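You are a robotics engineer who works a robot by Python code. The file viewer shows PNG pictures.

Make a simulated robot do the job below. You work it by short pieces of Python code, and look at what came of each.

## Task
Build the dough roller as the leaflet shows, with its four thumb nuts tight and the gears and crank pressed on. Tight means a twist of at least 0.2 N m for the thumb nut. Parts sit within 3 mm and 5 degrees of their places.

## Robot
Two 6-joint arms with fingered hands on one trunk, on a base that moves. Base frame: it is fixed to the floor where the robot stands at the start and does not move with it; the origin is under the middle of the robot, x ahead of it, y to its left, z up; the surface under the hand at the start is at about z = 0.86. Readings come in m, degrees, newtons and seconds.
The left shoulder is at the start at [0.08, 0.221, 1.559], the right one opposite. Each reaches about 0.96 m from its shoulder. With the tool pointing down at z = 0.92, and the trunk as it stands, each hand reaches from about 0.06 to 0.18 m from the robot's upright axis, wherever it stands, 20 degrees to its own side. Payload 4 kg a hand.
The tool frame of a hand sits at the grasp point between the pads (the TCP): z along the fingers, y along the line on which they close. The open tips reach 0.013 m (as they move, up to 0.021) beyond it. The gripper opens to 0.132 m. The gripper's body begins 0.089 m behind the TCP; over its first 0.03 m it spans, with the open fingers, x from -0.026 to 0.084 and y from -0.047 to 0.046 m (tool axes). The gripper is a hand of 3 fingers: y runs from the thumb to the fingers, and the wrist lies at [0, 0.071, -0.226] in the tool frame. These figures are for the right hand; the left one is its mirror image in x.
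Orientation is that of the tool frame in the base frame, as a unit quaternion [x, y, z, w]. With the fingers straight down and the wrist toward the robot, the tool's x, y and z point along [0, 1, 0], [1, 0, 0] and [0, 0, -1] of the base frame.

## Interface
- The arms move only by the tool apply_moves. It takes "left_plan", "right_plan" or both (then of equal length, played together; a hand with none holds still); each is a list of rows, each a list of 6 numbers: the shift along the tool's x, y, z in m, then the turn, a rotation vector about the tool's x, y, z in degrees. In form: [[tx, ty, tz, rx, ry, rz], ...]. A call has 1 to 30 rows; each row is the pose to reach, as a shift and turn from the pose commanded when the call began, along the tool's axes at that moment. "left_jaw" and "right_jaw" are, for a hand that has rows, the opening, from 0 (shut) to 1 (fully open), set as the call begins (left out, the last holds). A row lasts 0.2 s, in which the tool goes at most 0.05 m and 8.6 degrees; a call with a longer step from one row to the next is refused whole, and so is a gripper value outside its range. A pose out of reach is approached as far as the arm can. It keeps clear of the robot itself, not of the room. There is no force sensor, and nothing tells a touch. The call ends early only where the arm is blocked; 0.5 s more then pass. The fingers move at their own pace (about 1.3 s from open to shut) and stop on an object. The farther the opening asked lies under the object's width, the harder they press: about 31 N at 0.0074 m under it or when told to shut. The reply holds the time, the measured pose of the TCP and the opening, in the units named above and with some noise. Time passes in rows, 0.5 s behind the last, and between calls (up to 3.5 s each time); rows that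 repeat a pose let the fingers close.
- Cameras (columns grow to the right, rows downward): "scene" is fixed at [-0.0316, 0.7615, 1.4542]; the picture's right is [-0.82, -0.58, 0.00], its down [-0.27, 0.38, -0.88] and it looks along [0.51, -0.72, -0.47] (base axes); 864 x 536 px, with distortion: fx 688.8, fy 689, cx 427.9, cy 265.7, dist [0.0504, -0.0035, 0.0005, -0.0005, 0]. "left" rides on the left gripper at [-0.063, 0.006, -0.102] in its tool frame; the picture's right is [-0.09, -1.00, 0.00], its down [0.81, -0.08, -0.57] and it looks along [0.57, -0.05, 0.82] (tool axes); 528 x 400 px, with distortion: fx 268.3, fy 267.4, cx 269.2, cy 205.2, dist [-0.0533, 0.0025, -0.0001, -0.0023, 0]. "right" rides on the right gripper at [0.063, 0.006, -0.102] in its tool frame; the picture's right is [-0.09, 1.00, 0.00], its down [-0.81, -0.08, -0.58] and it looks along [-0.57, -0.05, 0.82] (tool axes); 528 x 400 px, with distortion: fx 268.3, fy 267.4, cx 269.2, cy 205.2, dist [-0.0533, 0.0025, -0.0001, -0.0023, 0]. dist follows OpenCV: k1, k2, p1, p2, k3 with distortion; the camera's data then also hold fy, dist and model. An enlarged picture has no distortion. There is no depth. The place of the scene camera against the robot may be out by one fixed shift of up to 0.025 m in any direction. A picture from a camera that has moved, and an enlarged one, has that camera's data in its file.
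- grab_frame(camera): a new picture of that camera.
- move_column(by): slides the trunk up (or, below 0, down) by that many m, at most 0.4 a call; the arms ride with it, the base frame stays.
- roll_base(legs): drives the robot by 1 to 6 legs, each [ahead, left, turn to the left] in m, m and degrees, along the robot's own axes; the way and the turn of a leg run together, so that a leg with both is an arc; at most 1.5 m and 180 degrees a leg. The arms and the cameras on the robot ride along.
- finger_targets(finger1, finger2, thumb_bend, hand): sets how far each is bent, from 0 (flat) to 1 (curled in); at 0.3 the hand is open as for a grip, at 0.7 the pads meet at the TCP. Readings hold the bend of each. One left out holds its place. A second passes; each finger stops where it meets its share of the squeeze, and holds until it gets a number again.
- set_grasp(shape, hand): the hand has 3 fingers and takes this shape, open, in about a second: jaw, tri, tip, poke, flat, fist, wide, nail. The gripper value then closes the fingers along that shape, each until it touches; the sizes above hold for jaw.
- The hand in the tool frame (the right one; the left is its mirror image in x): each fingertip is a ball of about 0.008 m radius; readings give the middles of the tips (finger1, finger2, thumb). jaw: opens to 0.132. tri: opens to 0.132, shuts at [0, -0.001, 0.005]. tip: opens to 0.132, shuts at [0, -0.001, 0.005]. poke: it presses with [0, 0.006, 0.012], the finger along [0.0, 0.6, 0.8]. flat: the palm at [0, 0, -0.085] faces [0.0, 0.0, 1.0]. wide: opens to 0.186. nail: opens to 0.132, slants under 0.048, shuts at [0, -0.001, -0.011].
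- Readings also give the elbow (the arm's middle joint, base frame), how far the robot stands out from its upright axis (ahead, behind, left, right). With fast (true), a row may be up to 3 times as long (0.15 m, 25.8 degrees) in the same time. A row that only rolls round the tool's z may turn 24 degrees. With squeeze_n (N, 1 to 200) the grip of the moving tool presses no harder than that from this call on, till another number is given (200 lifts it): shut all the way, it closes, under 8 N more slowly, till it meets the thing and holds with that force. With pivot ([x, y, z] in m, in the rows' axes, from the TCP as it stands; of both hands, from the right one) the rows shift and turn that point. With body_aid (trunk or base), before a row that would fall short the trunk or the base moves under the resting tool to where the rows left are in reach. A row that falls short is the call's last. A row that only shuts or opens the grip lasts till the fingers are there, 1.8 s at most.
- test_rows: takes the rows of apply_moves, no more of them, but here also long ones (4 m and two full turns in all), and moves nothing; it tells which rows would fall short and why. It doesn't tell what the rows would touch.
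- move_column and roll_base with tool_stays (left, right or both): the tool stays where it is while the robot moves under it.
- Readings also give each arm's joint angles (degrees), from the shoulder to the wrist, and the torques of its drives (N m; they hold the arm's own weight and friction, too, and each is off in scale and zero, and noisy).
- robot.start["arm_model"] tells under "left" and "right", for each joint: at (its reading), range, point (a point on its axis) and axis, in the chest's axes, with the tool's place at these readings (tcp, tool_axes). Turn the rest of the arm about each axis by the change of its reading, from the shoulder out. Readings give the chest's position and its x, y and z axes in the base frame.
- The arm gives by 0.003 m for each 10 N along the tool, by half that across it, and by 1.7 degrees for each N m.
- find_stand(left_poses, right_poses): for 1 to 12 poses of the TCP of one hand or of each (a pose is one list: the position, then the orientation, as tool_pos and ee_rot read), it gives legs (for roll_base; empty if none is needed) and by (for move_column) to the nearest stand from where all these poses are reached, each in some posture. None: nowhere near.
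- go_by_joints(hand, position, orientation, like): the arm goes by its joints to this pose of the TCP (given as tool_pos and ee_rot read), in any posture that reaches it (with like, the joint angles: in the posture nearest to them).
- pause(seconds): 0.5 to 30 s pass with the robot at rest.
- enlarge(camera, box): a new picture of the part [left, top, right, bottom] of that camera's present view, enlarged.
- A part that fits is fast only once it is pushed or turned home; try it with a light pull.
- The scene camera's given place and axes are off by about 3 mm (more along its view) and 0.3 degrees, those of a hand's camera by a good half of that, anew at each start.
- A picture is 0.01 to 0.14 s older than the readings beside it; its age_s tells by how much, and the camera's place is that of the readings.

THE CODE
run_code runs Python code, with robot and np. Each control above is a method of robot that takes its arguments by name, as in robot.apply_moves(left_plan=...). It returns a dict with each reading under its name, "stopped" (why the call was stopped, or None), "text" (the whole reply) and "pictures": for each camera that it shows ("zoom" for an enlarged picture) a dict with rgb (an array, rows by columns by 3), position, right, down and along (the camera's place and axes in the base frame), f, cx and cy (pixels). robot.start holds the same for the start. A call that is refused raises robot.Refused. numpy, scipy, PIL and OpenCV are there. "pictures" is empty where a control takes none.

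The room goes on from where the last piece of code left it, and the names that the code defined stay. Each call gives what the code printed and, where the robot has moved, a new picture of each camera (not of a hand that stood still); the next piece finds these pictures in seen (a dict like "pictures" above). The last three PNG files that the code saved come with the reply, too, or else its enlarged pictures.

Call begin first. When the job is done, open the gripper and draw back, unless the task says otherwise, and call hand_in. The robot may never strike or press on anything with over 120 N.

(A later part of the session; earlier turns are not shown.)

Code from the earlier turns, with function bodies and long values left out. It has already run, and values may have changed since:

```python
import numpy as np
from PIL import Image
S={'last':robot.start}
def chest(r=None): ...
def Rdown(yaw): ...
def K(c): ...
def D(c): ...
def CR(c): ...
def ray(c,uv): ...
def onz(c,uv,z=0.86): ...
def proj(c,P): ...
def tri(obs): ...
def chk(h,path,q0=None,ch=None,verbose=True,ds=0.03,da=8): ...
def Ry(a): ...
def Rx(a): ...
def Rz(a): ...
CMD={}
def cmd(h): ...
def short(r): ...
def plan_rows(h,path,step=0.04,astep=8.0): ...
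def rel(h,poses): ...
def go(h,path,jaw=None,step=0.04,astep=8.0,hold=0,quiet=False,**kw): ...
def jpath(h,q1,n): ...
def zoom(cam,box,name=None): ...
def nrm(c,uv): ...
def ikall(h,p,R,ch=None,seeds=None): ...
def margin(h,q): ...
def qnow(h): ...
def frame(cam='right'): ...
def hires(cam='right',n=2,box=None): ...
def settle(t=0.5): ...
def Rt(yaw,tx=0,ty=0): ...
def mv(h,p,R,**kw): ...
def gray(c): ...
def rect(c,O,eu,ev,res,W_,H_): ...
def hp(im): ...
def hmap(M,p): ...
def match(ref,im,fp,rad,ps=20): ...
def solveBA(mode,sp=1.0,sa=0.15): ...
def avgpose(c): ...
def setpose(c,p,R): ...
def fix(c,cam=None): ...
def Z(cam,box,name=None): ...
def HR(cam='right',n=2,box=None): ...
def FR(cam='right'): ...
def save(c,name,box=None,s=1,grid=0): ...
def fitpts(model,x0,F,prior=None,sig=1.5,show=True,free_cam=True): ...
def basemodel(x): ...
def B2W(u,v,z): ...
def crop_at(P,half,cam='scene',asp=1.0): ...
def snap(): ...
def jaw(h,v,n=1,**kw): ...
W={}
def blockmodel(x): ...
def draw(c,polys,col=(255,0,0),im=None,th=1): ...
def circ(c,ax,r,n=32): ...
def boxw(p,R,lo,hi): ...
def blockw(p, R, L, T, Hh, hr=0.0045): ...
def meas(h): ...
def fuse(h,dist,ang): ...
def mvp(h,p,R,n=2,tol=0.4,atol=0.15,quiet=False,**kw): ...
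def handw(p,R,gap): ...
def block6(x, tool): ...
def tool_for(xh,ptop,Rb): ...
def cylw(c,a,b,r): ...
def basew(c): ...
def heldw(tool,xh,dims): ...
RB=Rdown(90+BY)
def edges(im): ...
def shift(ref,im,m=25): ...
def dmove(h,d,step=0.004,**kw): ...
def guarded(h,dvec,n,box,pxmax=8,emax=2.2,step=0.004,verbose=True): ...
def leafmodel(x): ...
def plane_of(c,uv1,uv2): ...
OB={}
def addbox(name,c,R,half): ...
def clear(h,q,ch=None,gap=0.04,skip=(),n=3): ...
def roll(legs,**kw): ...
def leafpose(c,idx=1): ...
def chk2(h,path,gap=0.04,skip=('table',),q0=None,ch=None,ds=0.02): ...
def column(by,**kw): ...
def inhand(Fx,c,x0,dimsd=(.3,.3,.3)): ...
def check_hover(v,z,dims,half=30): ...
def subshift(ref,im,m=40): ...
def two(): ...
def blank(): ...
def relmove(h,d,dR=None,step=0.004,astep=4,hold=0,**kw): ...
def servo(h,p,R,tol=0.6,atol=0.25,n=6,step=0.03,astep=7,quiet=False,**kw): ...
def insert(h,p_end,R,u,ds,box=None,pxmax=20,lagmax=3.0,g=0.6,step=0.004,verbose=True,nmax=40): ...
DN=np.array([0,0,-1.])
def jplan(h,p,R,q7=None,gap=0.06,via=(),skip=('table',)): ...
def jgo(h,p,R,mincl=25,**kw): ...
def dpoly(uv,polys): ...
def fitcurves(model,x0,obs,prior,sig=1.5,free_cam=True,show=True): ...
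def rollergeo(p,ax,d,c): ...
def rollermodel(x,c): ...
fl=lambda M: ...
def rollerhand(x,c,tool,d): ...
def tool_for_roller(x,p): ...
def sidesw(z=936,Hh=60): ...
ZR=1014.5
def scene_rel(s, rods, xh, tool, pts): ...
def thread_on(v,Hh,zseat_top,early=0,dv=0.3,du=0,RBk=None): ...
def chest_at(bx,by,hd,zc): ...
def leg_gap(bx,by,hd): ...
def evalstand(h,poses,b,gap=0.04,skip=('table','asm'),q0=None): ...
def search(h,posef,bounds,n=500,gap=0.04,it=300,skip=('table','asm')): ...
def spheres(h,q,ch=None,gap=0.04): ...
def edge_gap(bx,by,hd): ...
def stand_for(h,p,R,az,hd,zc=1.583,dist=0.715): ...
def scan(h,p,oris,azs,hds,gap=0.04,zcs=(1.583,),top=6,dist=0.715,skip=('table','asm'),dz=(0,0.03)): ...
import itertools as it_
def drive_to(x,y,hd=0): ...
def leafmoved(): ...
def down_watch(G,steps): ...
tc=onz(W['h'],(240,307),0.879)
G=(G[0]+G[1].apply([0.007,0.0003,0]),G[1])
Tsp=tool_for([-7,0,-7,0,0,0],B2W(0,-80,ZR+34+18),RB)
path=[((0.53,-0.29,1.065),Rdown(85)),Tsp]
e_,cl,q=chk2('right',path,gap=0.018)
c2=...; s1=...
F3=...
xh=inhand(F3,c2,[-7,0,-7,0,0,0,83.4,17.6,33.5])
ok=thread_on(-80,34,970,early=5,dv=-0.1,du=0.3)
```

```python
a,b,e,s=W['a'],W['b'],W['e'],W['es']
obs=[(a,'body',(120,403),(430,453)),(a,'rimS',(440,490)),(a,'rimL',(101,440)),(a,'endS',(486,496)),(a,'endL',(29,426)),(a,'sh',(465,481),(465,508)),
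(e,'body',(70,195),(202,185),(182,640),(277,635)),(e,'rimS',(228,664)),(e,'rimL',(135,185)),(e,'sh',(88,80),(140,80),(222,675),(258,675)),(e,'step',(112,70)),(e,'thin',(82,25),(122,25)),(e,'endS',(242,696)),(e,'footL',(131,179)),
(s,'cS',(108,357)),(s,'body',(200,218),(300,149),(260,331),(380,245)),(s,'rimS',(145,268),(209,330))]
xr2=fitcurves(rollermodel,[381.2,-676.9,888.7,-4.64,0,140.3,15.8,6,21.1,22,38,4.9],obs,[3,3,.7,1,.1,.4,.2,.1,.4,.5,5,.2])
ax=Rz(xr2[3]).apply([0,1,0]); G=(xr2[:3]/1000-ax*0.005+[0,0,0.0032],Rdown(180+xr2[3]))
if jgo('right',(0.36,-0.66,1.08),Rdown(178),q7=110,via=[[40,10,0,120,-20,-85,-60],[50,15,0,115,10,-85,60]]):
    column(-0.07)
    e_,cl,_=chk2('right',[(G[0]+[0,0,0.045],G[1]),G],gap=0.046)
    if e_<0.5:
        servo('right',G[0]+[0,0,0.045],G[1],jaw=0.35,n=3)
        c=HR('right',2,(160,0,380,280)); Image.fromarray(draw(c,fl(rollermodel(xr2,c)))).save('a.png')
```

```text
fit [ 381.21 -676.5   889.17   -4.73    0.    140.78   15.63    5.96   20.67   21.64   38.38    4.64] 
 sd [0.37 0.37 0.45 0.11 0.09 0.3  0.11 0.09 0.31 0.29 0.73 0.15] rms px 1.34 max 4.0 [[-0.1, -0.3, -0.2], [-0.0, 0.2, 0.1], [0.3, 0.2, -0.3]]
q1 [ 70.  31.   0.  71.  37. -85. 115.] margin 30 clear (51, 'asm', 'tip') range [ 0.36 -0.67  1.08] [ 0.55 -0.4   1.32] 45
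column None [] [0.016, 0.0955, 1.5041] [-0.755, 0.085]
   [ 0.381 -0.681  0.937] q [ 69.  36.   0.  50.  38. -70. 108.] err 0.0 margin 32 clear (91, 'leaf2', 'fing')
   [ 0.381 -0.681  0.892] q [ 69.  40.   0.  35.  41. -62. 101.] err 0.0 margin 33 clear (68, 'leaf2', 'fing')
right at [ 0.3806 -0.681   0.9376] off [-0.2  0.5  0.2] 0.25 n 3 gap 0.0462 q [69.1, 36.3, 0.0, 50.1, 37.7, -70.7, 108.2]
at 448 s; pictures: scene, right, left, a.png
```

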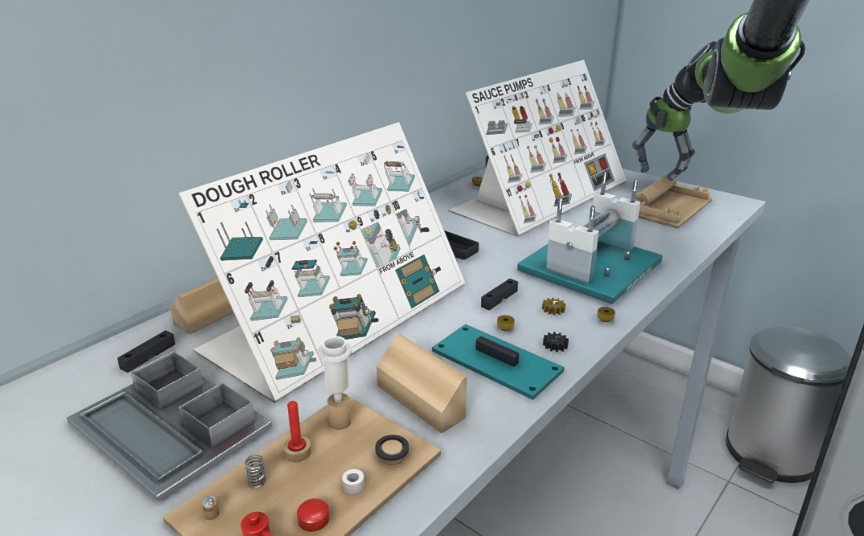

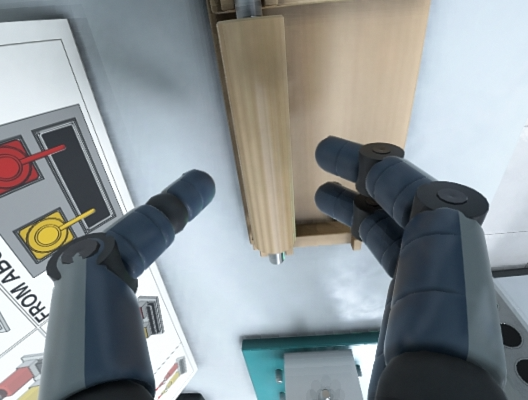

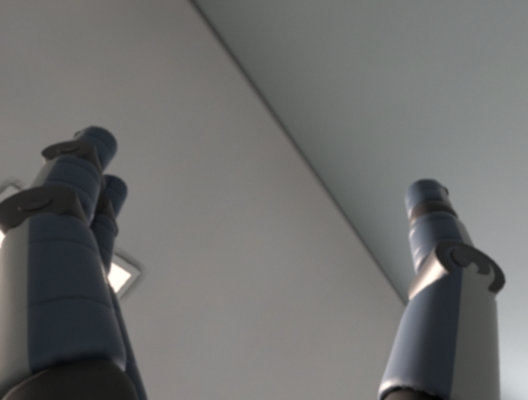

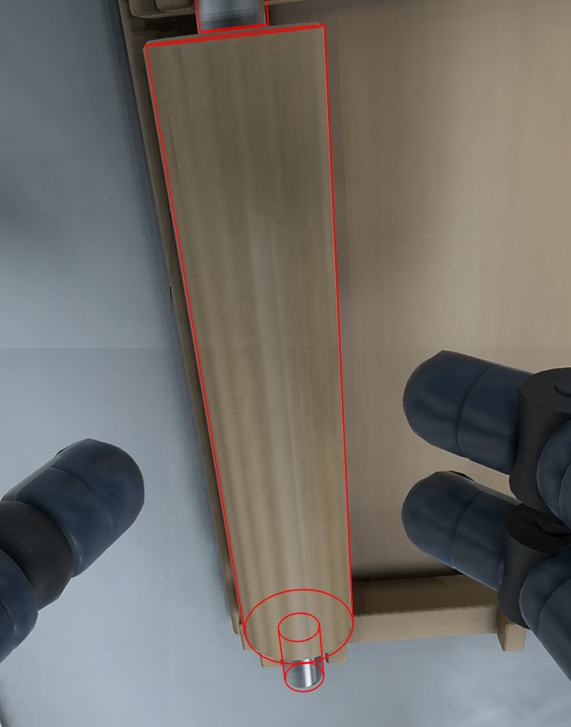

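```python
insert('right',*G,DN,0.01,verbose=False,lagmax=5); print((meas('right')[0]-G[0])*1000)
print(jaw('right',0,squeeze_n=22)); settle()
relmove('right',[0,0,0.03],step=0.005)
T1=tool_for_roller(np.array([-5,0.5,2,0,0]),B2W(0,0,1045))
path=[((0.38,-0.66,1.05),G[1]),T1]
e_,cl,_=chk2('right',path+[(T1[0]-[0,0,0.08],T1[1])],gap=0.03,skip=('table','asm'))
if e_<0.5:
    go('right',path,step=0.025); servo('right',*T1,n=2)
    insert('right',T1[0]-[0,0,0.048],T1[1],DN,0.012,verbose=False,lagmax=5,step=0.006)
    c2=HR('right',2,(180,0,360,330)); s1=crop_at(B2W(0,0,990),36); save(c2,'a.png'); save(s1,'b.png')
```

```text
[ 0.9611  0.0448 -1.5146]
0.0269
   [ 0.38 -0.66  1.05] q [ 68.  32.   0.  76.  35. -87. 122.] err 0.0 margin 28 clear (103, 'leaf2', 'fing')
   [ 0.373 -0.319  1.047] q [ 42. -11.   0. 132.  23. -87. 149.] err 0.0 margin 15 clear (158, 'plate', 'tip')
   [ 0.373 -0.319  0.967] q [ 42. -15.   0. 121.  24. -74. 143.] err 0.0 margin 18 clear (78, 'plate', 'tip')
right at [ 0.3728 -0.3206  1.0476] err mm [-0.4 -1.1  0.6] deg [ 0.2 -0.  -0.1] gap 0.0271 q [43.3, -10.3, 0.0, 131.7, 23.7, -88.2, 148.3]
right at [ 0.3723 -0.3191  1.0464] off [-1.   0.4 -0.6] 0.33 n 2 gap 0.0268 q [43.3, -10.8, 0.0, 131.8, 23.8, -87.7, 147.6]
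at 468 s; pictures: scene, right, a.png, b.png
```

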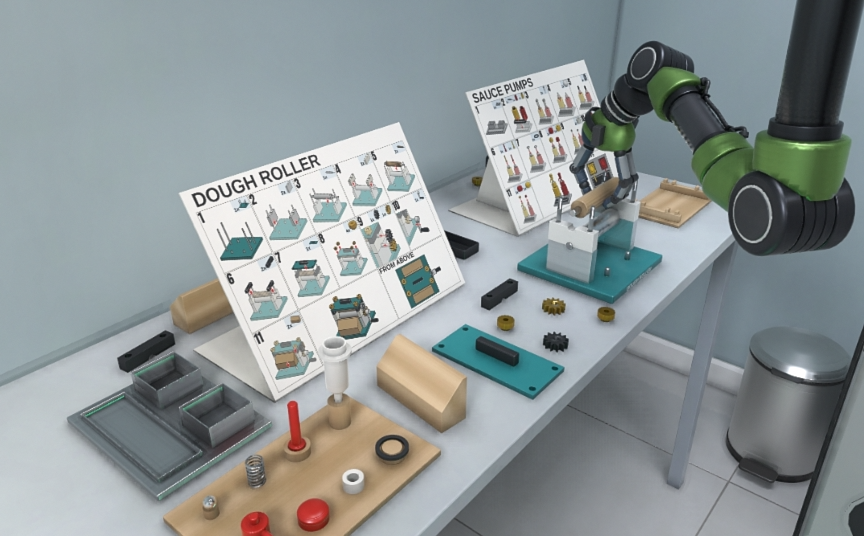

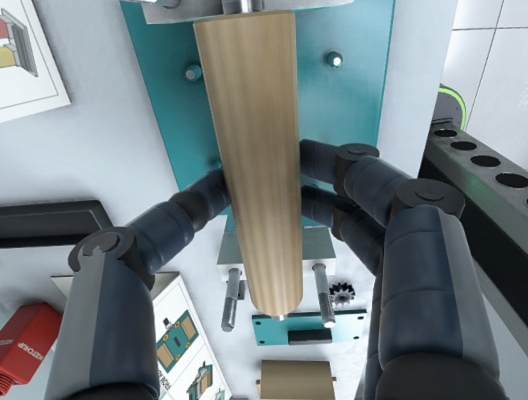

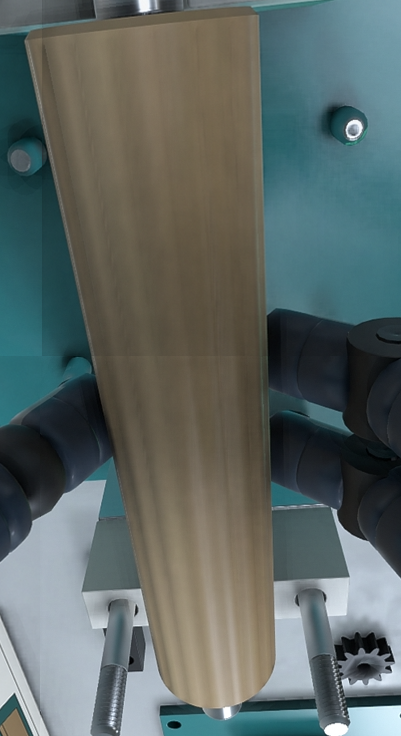

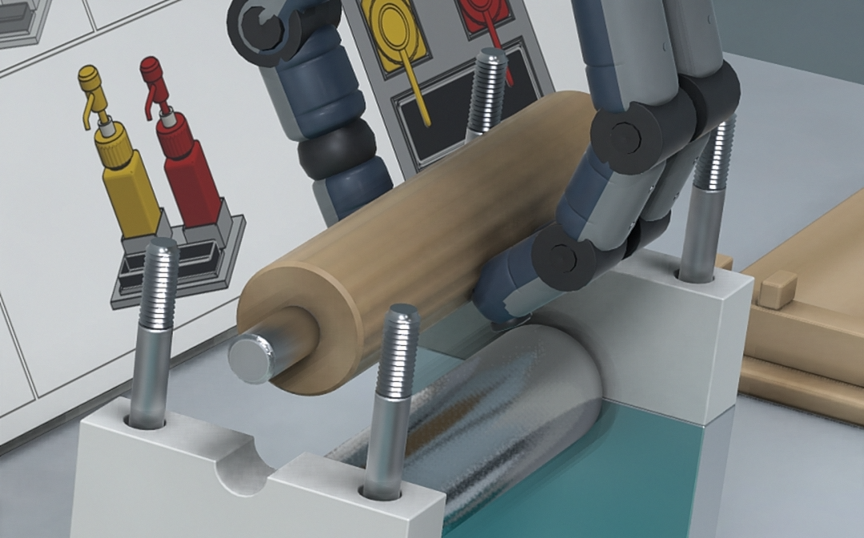

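```python
obs=[(c2,'body',(25,50),(259,25),(157,660),(275,660)),(c2,'rimL',(145,26)),(c2,'rimS',(217,707)),(c2,'endS',(221,720)),(s1,'cS',(250,359)),(s1,'rimS',(300,263),(362,330),(310,394)),(s1,'body',(400,186),(480,137))]
dW=[140.3,15.8,6,21.1,22,38.4,4.9]
xq=fitcurves(lambda x,c:rollerhand(x,c,c2['tool'],dW),[-5,0,1.5,0,0],obs,[3,3,3,3,3])
xq2=fitcurves(lambda x,c:rollerhand(x,c,c2['tool'],dW),[-5,0,1.5,0,0],obs[:4],[3,3,1,3,1],free_cam=False)
xq=(xq+xq2)/2; xq[:2]=xq2[:2]
T3=tool_for_roller(xq,B2W(0,0,970))
ok=insert('right',*T3,DN,0.004,[190,5,300,60],pxmax=99,lagmax=3.2)
rem=(meas('right')[0]-T3[0])[2]
if rem<0.002:
    jaw('right',0.4); settle(); p,R=meas('right'); relmove('right',[0,0,1.07-p[2]],step=0.02)
s=crop_at(B2W(0,0,965),38); save(s,'b.png',(50,50,800,538))
```

```text
fit [-4.3   0.44  0.34  0.07  0.33] 
 sd [0.45 0.42 0.51 0.17 0.24] rms px 1.6 max 3.6 [[-0.2, -0.1, -0.0], [0.8, 0.4, -0.1]]
fit [-4.41  0.25  0.06  0.05  0.66] 
 sd [0.15 0.22 0.42 0.19 0.31] rms px 1.83 max 4.0 [[0.0, 0.0, 0.0]]
  rem 23.7 lat [ 0.9 -2.5  0. ] lag -1.2 slip (0, 0, 0.92) [3.54, 8.01]
  rem 19.8 lat [0.4 0.1 0. ] lag -1.1 slip (2, -2, 0.86) [4.44, 8.46]
  rem 16.4 lat [-1.   0.3  0. ] lag -0.5 slip (1, -3, 0.83) [3.54, 7.6]
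  rem 12.7 lat [0.2 1.4 0. ] lag -0.2 slip (1, -3, 0.84) [3.59, 8.44]
  rem 8.9 lat [-0.1  0.9  0. ] lag 0.0 slip (2, -2, 0.83) [3.14, 8.17]
  rem 6.0 lat [-0.4 -1.8  0. ] lag 1.1 slip (2, 1, 0.86) [4.4, 7.93]
  rem 1.0 lat [-0.4 -0.3  0. ] lag 0.1 slip (1, 0, 0.82) [3.48, 7.79]
  rem 0.4 lat [-0.  -0.5  0. ] lag 0.9 slip (1, -1, 0.81) [2.67, 7.3]
at 478 s; pictures: scene, right, b.png
```

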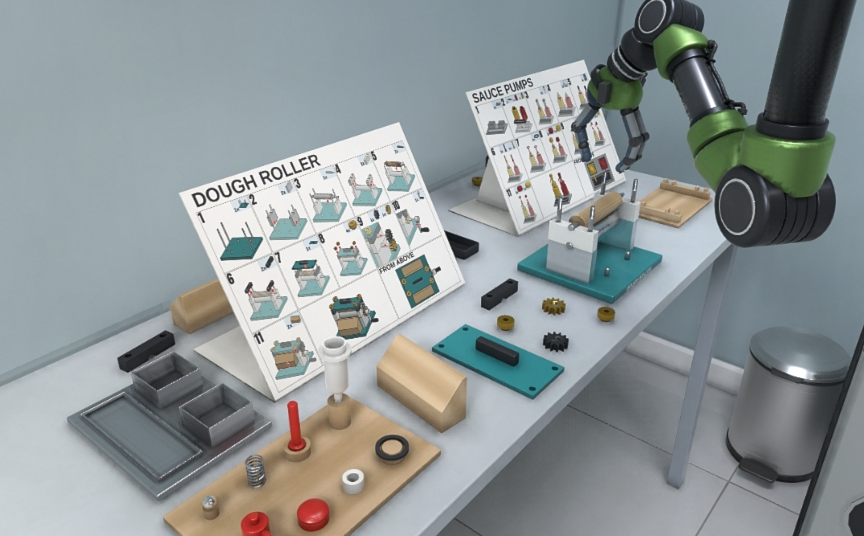

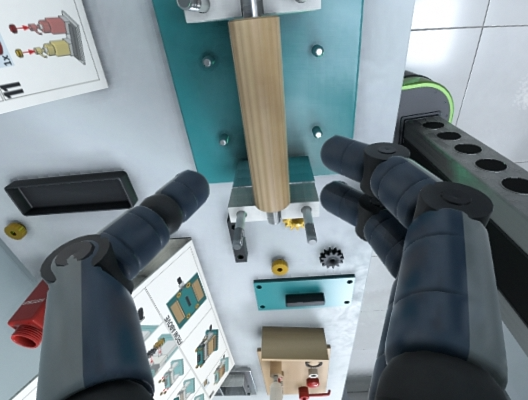

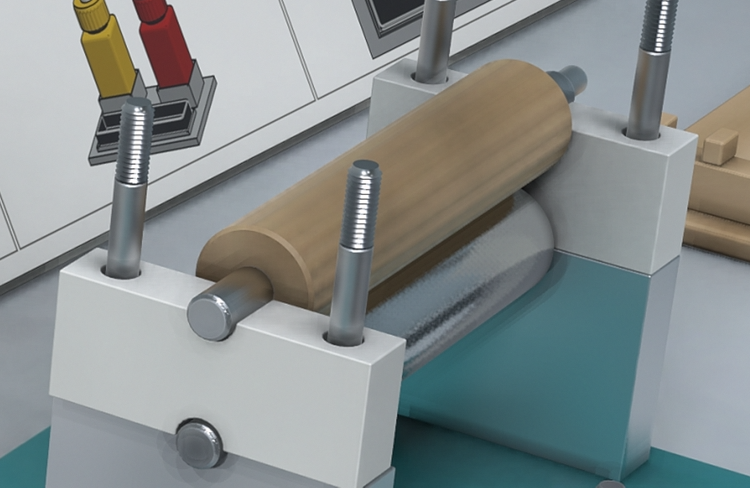

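```python
column(0.07)
drive_to(0.01,-0.01)
if jgo('right',(0.45,-0.15,1.10),Rt(160,0,-3),q7=-150,via=[[30,10,0,122,10,-85,70],[10,8,0,125,-15,-90,-70]]):
    servo('right',(0.45,-0.14,0.98),Rdown(172),n=1,jaw=0.5)
    W['i']=HR('right',2,(170,30,450,240)); W['is']=crop_at([0.42,-0.115,0.87],30)
    save(W['i'],'a.png'); save(W['is'],'b.png')
```

```text
column None [] [0.0158, 0.0962, 1.5717] [-0.825, 0.015]
edge 0.276 leg 0.49
None [] [0.0075, -0.0045, 0.1] [0.578, 0.29, 0.468, 0.506] [0.013, -0.0056, 1.5714]
q1 [ -17.   -8.    0.  126.  -21.  -84. -146.] margin 21 clear (105, 'asm', 'tip') range [ 0.38 -0.55  1.1 ] [ 0.66 -0.15  1.32] 54
right at [ 0.451  -0.1409  0.9787] off [ 1.  -0.9 -1.3] 0.42 n 1 gap 0.0655 q [-18.1, -11.8, 0.0, 109.6, -18.5, -62.3, -150.1]
at 496 s; pictures: scene, right, left, a.png, b.png
```

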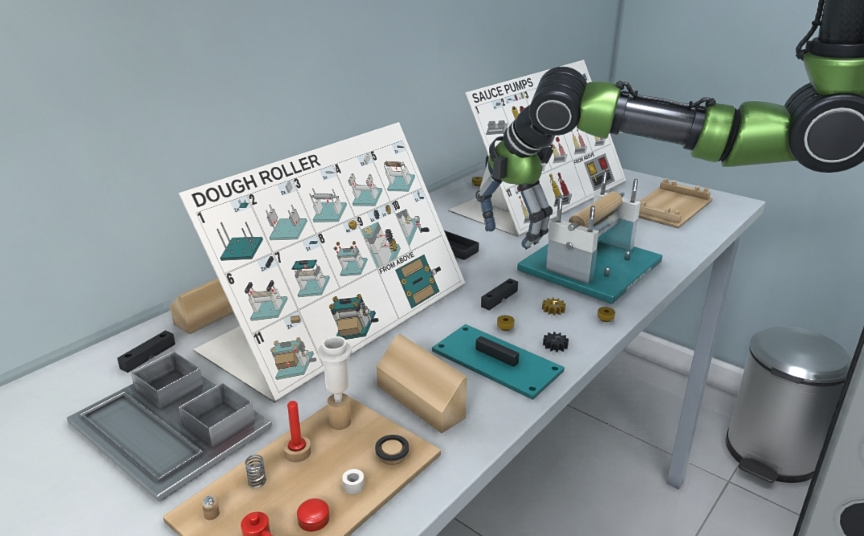

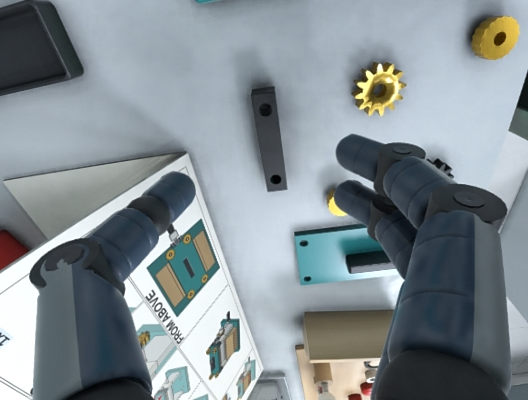

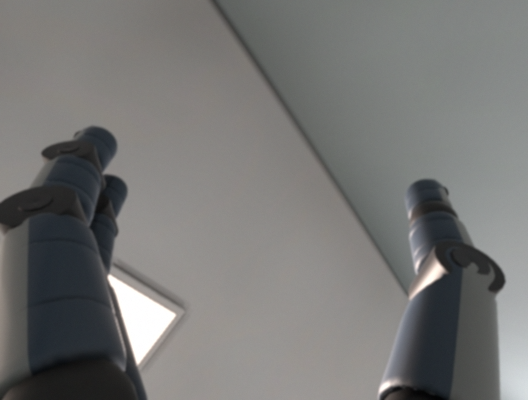

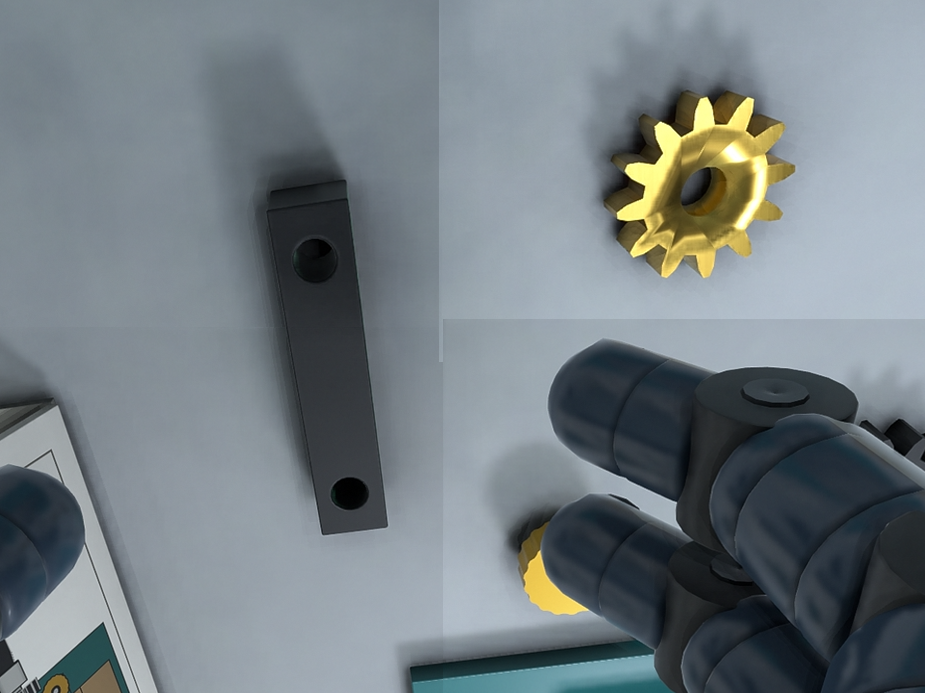

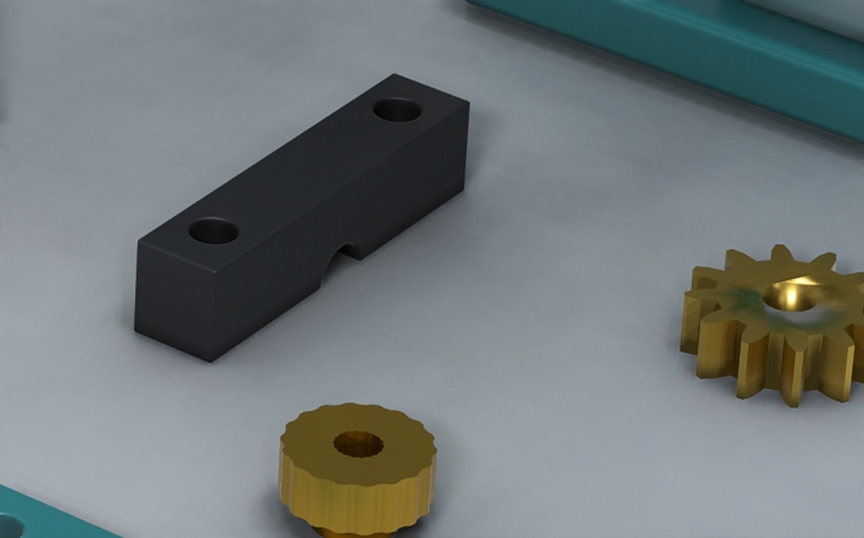

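```python
a,s=W['i'],W['is']
F5={'tFR':[(a,(267,210)),(s,(394,73))],'tFL':[(a,(349,198)),(s,(470,101))],'tBR':[(a,(322,535)),(s,(138,240))],'tBL':[(a,(387,527)),(s,(216,272))],'hF':[(a,(315,258)),(s,(397,109))],'hB':[(a,(350,493)),(s,(213,230))],'bFR':[(a,(270,190))],'bFL':[(a,(346,180)),(s,(465,189))],'bBR':[(s,(135,329))],'bBL':[(s,(212,362))]}
xc1=fitpts(blockmodel,[450,-120,83,83.4,17.7,879.5,859.5],F5,prior=np.array([50,50,20,.3,.3,3,1]))
G=(np.array([xc1[0],xc1[1],xc1[5]-3.5])/1000,Rdown(xc1[2]+90))
e_,cl,q=chk2('right',[(G[0]+[0,0,0.03],G[1]),G],gap=0.032)
if e_<0.5 and cl>5:
    servo('right',G[0]+[0,0,0.03],G[1],jaw=0.24,n=3)
    insert('right',*G,DN,0.006,verbose=False,lagmax=4,step=0.005); print((meas('right')[0]-G[0])*1000)
    print(jaw('right',0,squeeze_n=12)); settle()
    relmove('right',[0,0,0.02],step=0.005)
    Tsp=tool_for([0,0,-3.5,0,0,0],B2W(0,-80,ZR+20+18),RB)
    path=[((0.45,-0.12,1.06),Rdown(165)),((0.42,-0.28,1.065),Rdown(125)),Tsp]
    e_,cl,q=chk2('right',path,gap=0.018)
    if e_<0.5:
        go('right',path,step=0.025); servo('right',*Tsp,n=3)
        c2=HR('right',2,(170,0,370,300)); s1=crop_at(B2W(0,-80,1030),30); save(c2,'a.png',(100,100,350,700)); save(s1,'b.png')
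```

```text
fit [ 451.62 -119.44   84.74   83.12   17.67  879.    859.67] 
 sd [0.43 0.46 0.13 0.2  0.16 0.58 0.59] rms px 0.58 cam shifts [[-0.1, -0.1, 0.0], [0.4, 0.5, -0.3]]
   [ 0.452 -0.119  0.905] q [ -22.   -9.    0.   95.  -22.  -51. -144.] err 0.0 margin 23 clear (21, 'asm', 'cam')
   [ 0.452 -0.119  0.875] q [ -22.   -8.    0.   89.  -24.  -46. -142.] err 0.0 margin 29 clear (23, 'asm', 'cam')
right at [ 0.4516 -0.1192  0.9056] off [0.  0.2 0.1] 0.23 n 3 gap 0.0306 q [-21.6, -10.0, 0.0, 95.5, -22.0, -50.6, -144.4]
[ 0.1931 -0.0211 -0.2309]
0.014
   [ 0.45 -0.12  1.06] q [ -23.   -8.    0.  119.  -24.  -79. -144.] err 0.0 margin 28 clear (21, 'asm', 'cam')
   [ 0.42  -0.28   1.065] q [  -1.  -12.    0.  124.  -32.  -88. -129.] err 0.0 margin 23 clear (36, 'asm', 'tip')
   [ 0.367 -0.394  1.049] q [  19.  -11.    0.  121.  -39.  -96. -113.] err 0.0 margin 19 clear (22, 'asm', 'tip')
right at [ 0.3659 -0.3937  1.049 ] err mm [-0.7  0.5  0. ] deg [ 0.   0.  -0.2] gap 0.0142 q [19.0, -12.1, 0.0, 121.5, -38.7, -96.1, -112.9]
right at [ 0.3668 -0.3947  1.0491] off [ 0.2 -0.5  0.1] 0.22 n 2 gap 0.0142 q [19.2, -11.8, 0.0, 121.2, -38.7, -95.9, -113.5]
at 512 s; pictures: scene, right, a.png, b.png
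```

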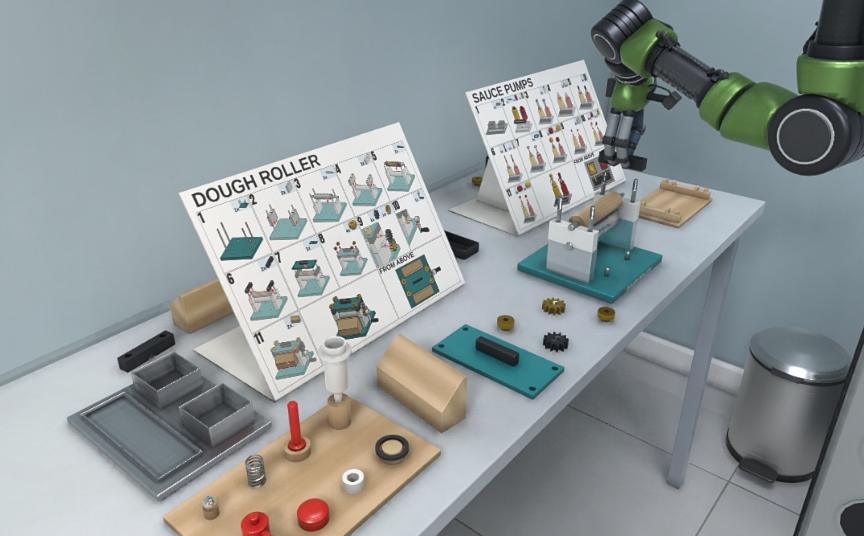

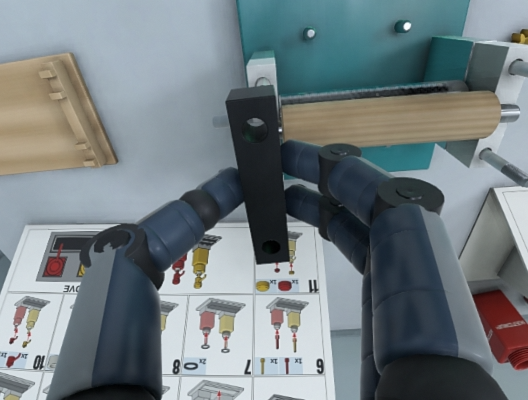

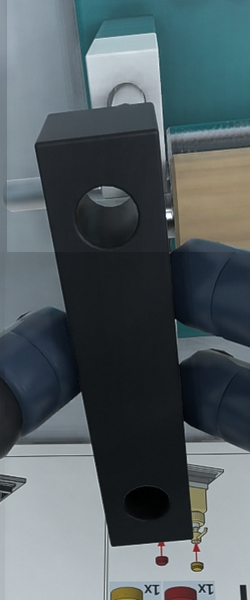

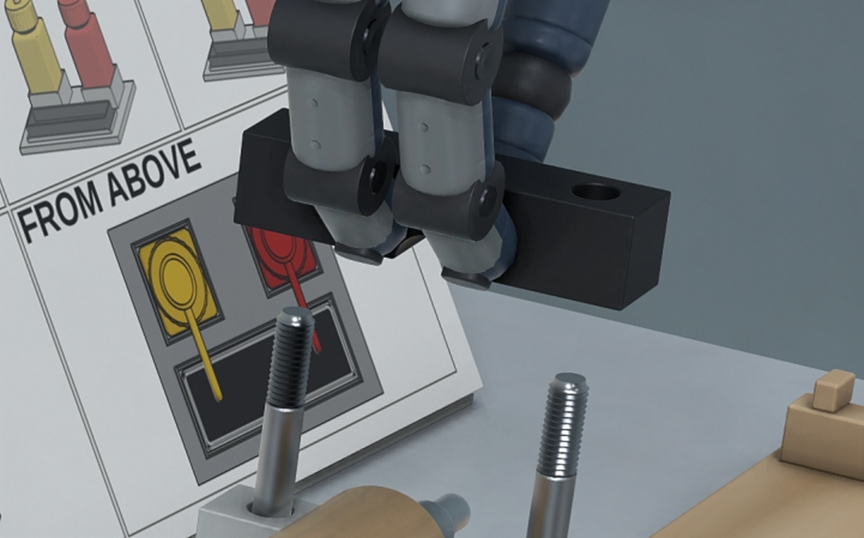

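```python
F3={'tFR':[(c2,(134,245)),(s1,(671,191))],'tFL':[(c2,(258,230)),(s1,(634,217))],'bFR':[(c2,(148,214)),(s1,(658,285))],'bFL':[(c2,(253,202)),(s1,(622,310))],
'tBR':[(c2,(209,647)),(s1,(286,108))],'tBL':[(c2,(291,639)),(s1,(243,131))],'hF':[(c2,(207,318)),(s1,(595,191))],'hB':[(c2,(247,602))],'bBL':[(s1,(233,221))]}
xh=inhand(F3,c2,[0,0,-3.5,0,0,0,83.4,17.7,19.5])
scene_rel(s1,[((30,-80),(295,312)),((-30,-80),(570,378))],xh,c2['tool'],F3)
ok=thread_on(-80,20,990,early=11.5,dv=-0.1,du=0.2)
if ok:
    jaw('right',0.22); settle(); p,R=meas('right'); relmove('right',[0,0,1.07-p[2]],step=0.015)
save(crop_at(B2W(0,-80,975),26),'a.png',(100,0,800,538))
```

```text
fit [-0.71 -0.24 -3.65  1.23  0.08 -0.51 83.31 17.67 19.44] 
 sd [0.42 0.42 0.51 0.47 0.16 0.16 0.19 0.17 0.18] rms px 0.87 cam shifts [[-0.1, -0.1, 0.1], [0.2, 0.3, -0.2]]
fit [-0.84 -0.12 -3.51  1.33  0.25 -0.58 83.45 17.67 19.53] 
 sd [0.25 0.12 0.56 0.61 0.44 0.17 0.27 0.19 0.29] rms px 0.68 cam shifts [[0.0, 0.0, 0.0]]
scene residual mm: rods [ 0.29 -0.22] part [ 0.84 -0.63]
right at [ 0.367  -0.3951  1.0428] off [ 1.  -1.1 -0.2] 0.15 n 3 gap 0.0142 q [20.1, -12.0, 0.0, 120.6, -37.3, -95.4, -112.6]
threaded True [-0.1049 -0.7066 -0.4207]
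  guard stop
down False [-0.8353  1.5698  1.6252] [1.13, 0.4, -1.91, 4.87, -0.58, -0.11, -0.32]
at 524 s; pictures: scene, right, a.png
```

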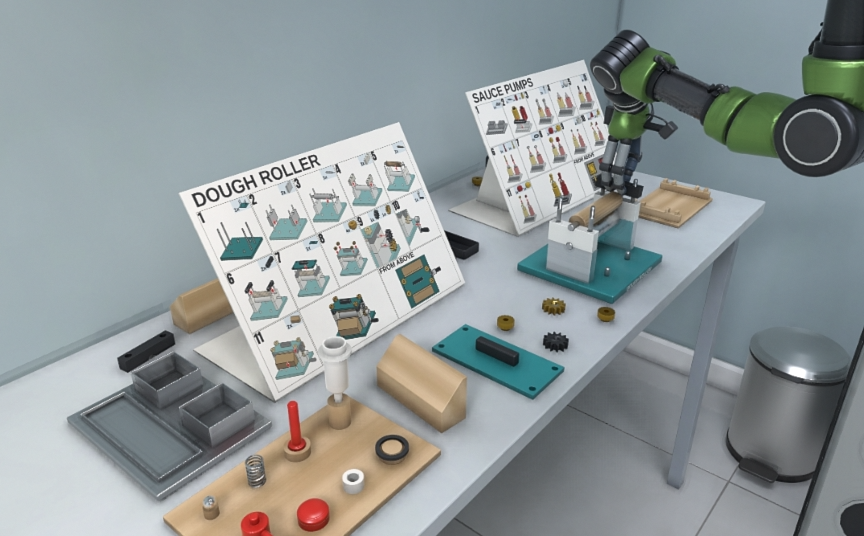

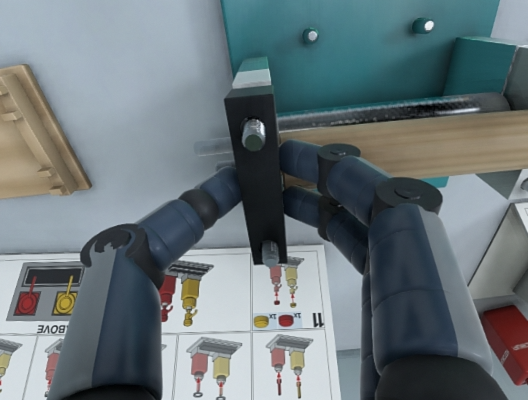

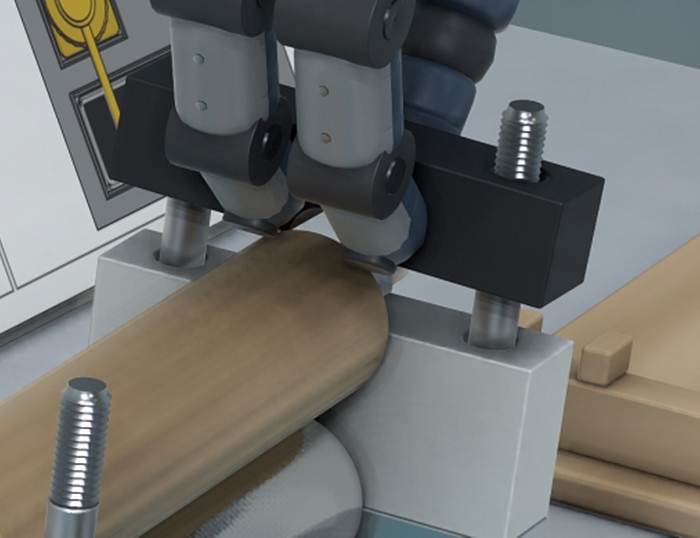

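```python
relmove('right',[0,0,0.0045]); print(S['last']['right_joint torques'])
jaw('right',0.21); settle(); p,R=meas('right'); relmove('right',[0,0,1.07-p[2]],step=0.015)
save(crop_at(B2W(0,-80,975),26),'a.png',(100,0,800,538))
```

```text
[0.31, 4.1, -0.79, 7.27, -0.9, 0.15, -0.27]
at 527 s; pictures: scene, right, a.png
```

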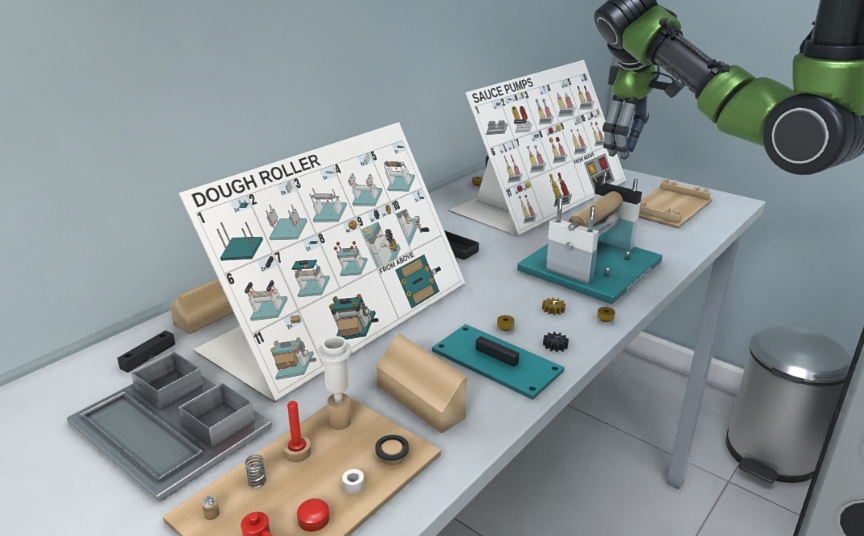

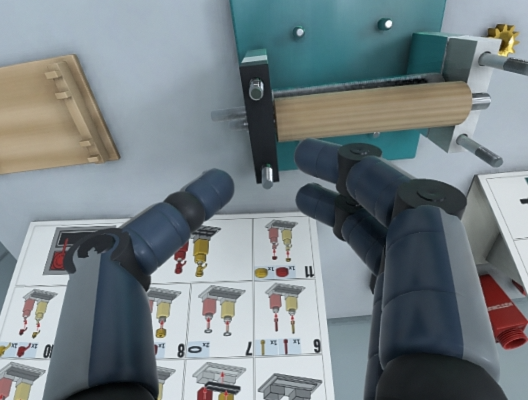

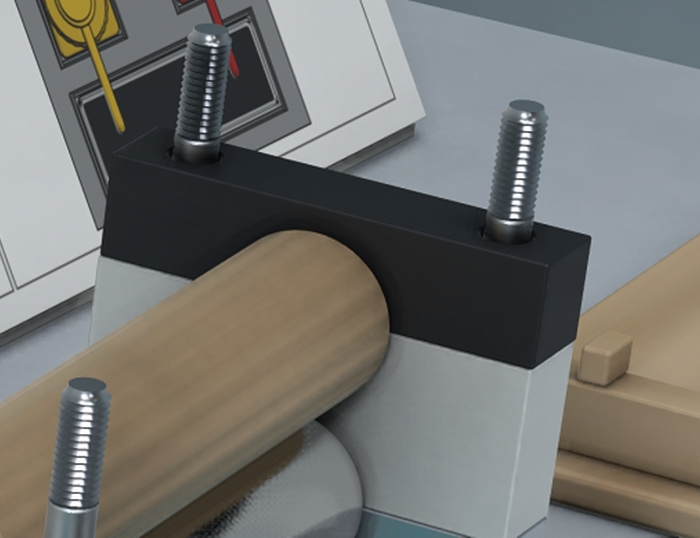

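```python
W['js']=Z('scene',[100,265,260,385],'b.png')
CMD['right']=meas('right'); go('right',[((0.40,-0.36,1.15),Rt(100,0,-12)),((0.42,-0.33,1.24),Rt(100,0,-25))],jaw=0.75)
drive_to(0.02,0.48); drive_to(0.16,0.50)
path=[((0.72,0.24,1.22),Rt(95,-10,-22))]
e_,cl,q=chk2('right',path,gap=0.1)
if e_<0.5 and cl>25:
    CMD['right']=meas('right'); go('right',path); settle()
    W['j']=HR('right',2,(120,0,420,130)); save(W['j'],'a.png')
```

```text
!! ['right hand out of reach, approached as far as the arm can: row 6 (row 6: joint 3 at its end (1 is at the shoulder); short by 0.03 m and 4.0 degrees)'] None
right p [ 0.4142 -0.3373  1.211 ] x [-0.919 -0.163 -0.359] y [-0.174  0.985 -0.004] z [ 0.354  0.059 -0.933] gap 0.0987 q [13.3, -9.7, 0.0, 147.0, -29.5, -100.4, -120.7]
t 529.4 stopped None base [0.0075, -0.0042, 0.1] chest [0.014, -0.0064, 1.5715]
edge 0.307 leg 0.98
None [] [0.0246, 0.4658, 0.9] [0.579, 0.29, 0.468, 0.41] [0.0247, 0.4712, 1.572]
edge 0.169 leg 1.0
None [] [0.1638, 0.4992, 0.8] [0.576, 0.29, 0.467, 0.411] [0.1609, 0.5025, 1.5727]
   [0.72 0.24 1.22] q [   3.   14.    0.  122.  -28. -108. -107.] err 0.0 margin 2 clear (75, 'leaf1', 'tip')
right at [0.7236 0.2398 1.2179] err mm [ 3.6 -0.2 -2.1] deg [-0.1  0.4  0.1] gap 0.0987 q [3.5, 13.6, 0.0, 122.8, -28.4, -108.3, -107.9]
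at 538 s; pictures: scene, right, left, b.png, a.png
```

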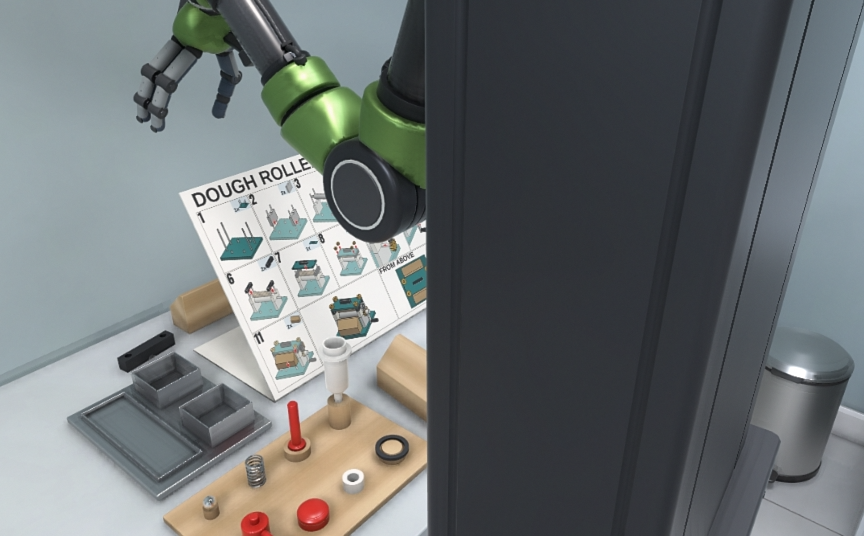

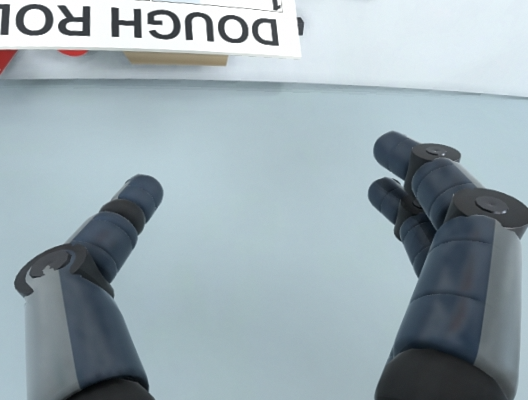

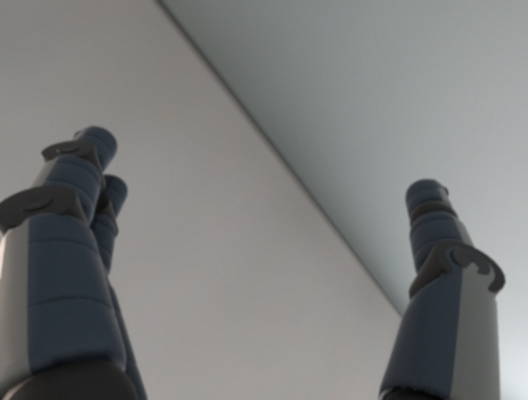

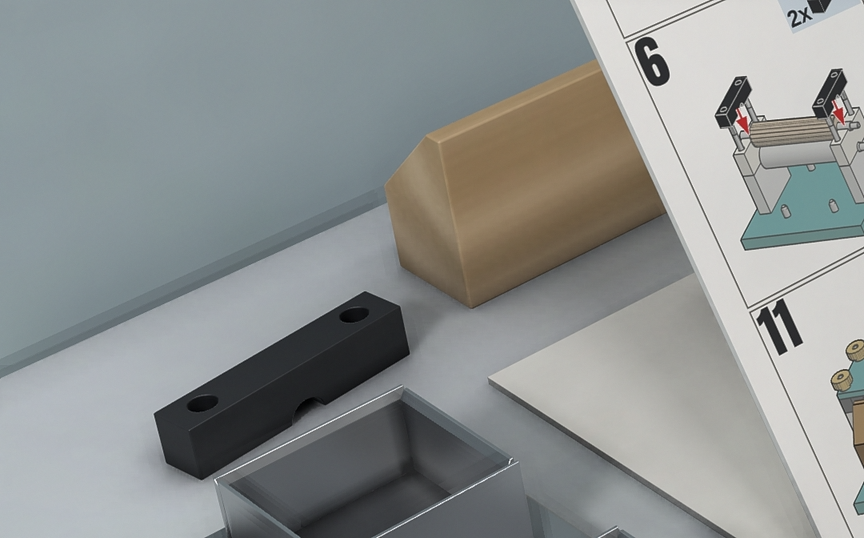

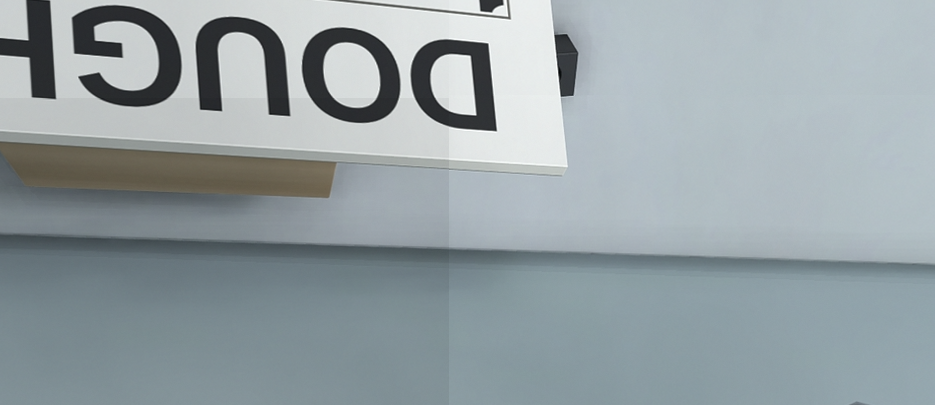

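```python
s=W['js']
F6={'hF':[(s,(354,315))],'hB':[(s,(202,404))],'tFR':[(s,(364,292))],'tFL':[(s,(401,306))],'tBR':[(s,(154,413))],'tBL':[(s,(191,432))],'bBR':[(s,(166,461))],'bBL':[(s,(201,480))],'bFL':[(s,(410,354))]}
xc2=fitpts(blockmodel,[794,313,85,83.3,17.7,879.2,859.6],F6,prior=np.array([50,50,20,.2,.2,.3,.3]))
def wedgemodel(x):
    cx,cy,yaw,L,Wd,Ht,Hs,fl_,z0=x; R=Rz(yaw); o=np.array([cx,cy,z0]); M={}
    # local x: from the tall face to the low face; local y: along the length; origin: middle of the bottom
    for e,sy in (('P',1),('N',-1)):
        for n,(u,z) in dict(a=(-Wd/2,0),b=(-Wd/2,Ht),c=(-Wd/2+fl_,Ht),d=(Wd/2,Hs),e=(Wd/2,0)).items(): M[n+e]=(o+R.apply([u,sy*L/2,z]))/1000
    return M
j=W['j']
F7={'aP':[(s,(472,308))],'bP':[(s,(440,142))],'cP':[(s,(429,134))],'dP':[(s,(385,185)),(j,(329,197))],'eP':[(s,(401,265))],'dN':[(j,(28,186))]}
xw2=fitpts(wedgemodel,[805,167,-5,130,45,60,30,8,859.6],F7,prior=np.array([50,50,20,10,10,10,10,5,.3]))
addbox('mtray',np.mean([onz(s,uv,0.9) for uv in [(403,387),(515,460),(218,480)][1:]],0)-[0,0,0.02],Rz(-5),[0.04,0.04,0.021]); print(OB['mtray'][0],[onz(s,uv,0.9) for uv in [(403,387),(515,460),(218,480)]])
addbox('wedge2',[xw2[0]/1000,xw2[1]/1000,0.889],Rz(xw2[2]),[xw2[4]/2000,xw2[3]/2000,0.03])
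cp=np.array([xc2[0],xc2[1],875.5])/1000
def leg_gap(bx,by,hd):
    g=[]
    for lx,ly in ((0.229,-0.79),(0.39,1.12)):
        v=np.abs(Rz(-hd).apply(np.array([lx-bx,ly-by,0]))[:2])-[0.3,0.26]; g.append(float(np.linalg.norm(np.maximum(v,0))+min(v.max(),0)-0.03))
    return min(g)
o=scan('right',cp,list(it_.product((xc2[2]+90,xc2[2]-90),(-12,-6,0,6,12),(-15,-8,0,8,15))),(-30,-15,0,15,30),(0,),gap=0.03,top=6,zcs=(1.57,),dist=0.71)
```

```text
fit [794.06 319.75  93.38  83.26  17.75 879.02 859.76] 
 sd [1.68 1.23 0.34 0.18 0.19 0.26 0.26] rms px 0.75 cam shifts [[-0.0, -0.0, 0.1]]
fit [811.11 183.93  -3.91 128.71  43.53  67.3   33.54   6.72 859.67] 
 sd [0.84 0.67 0.39 0.9  0.92 0.64 0.76 0.96 0.29] rms px 0.74 cam shifts [[0.6, 1.1, -0.1], [-0.2, -0.3, -0.1]]
[0.6919 0.3571 0.88  ] [array([0.7191, 0.3238, 0.9   ]), array([0.6596, 0.3285, 0.9   ]), array([0.7241, 0.3858, 0.9   ])]
19 (np.float64(183.3773979536273), -12, 0) -15 [0.163 0.679 0.    1.57 ] edge 0.181 [(19, 'leaf1', 'cone'), (21, 'mtray', 'fing')] [ 15.  37.   0.  27.  14. -38. 153.]
19 (np.float64(183.3773979536273), -12, 8) -15 [0.163 0.711 0.    1.57 ] edge 0.184 [(19, 'mtray', 'fing'), (42, 'leaf1', 'wrist')] [ 15.  37.   0.  27.   3. -35. 158.]
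19 (np.float64(183.3773979536273), -12, 8) 15 [0.163 0.43  0.    1.57 ] edge 0.16 [(19, 'mtray', 'fing'), (25, 'leaf1', 'cone')] [ -15.   37.    0.   27.  -20.  -39. -158.]
17 (np.float64(183.3773979536273), -12, 15) -15 [0.166 0.738 0.    1.57 ] edge 0.183 [(17, 'mtray', 'fing'), (46, 'wall', 'fing')] [ 15.  36.   0.  27.  -8. -32. 163.]
17 (np.float64(183.3773979536273), -12, 15) 15 [0.166 0.46  0.    1.57 ] edge 0.16 [(17, 'mtray', 'fing'), (46, 'wall', 'fing')] [ -15.   36.    0.   27.  -29.  -41. -154.]
17 (np.float64(183.3773979536273), -12, 15) 30 [0.22 0.33 0.   1.57] edge 0.095 [(17, 'mtray', 'fing'), (34, 'leaf1', 'tube')] [ -30.   36.    0.   28.  -34.  -48. -138.]
at 538 s; pictures: none, as the robot has not moved
```

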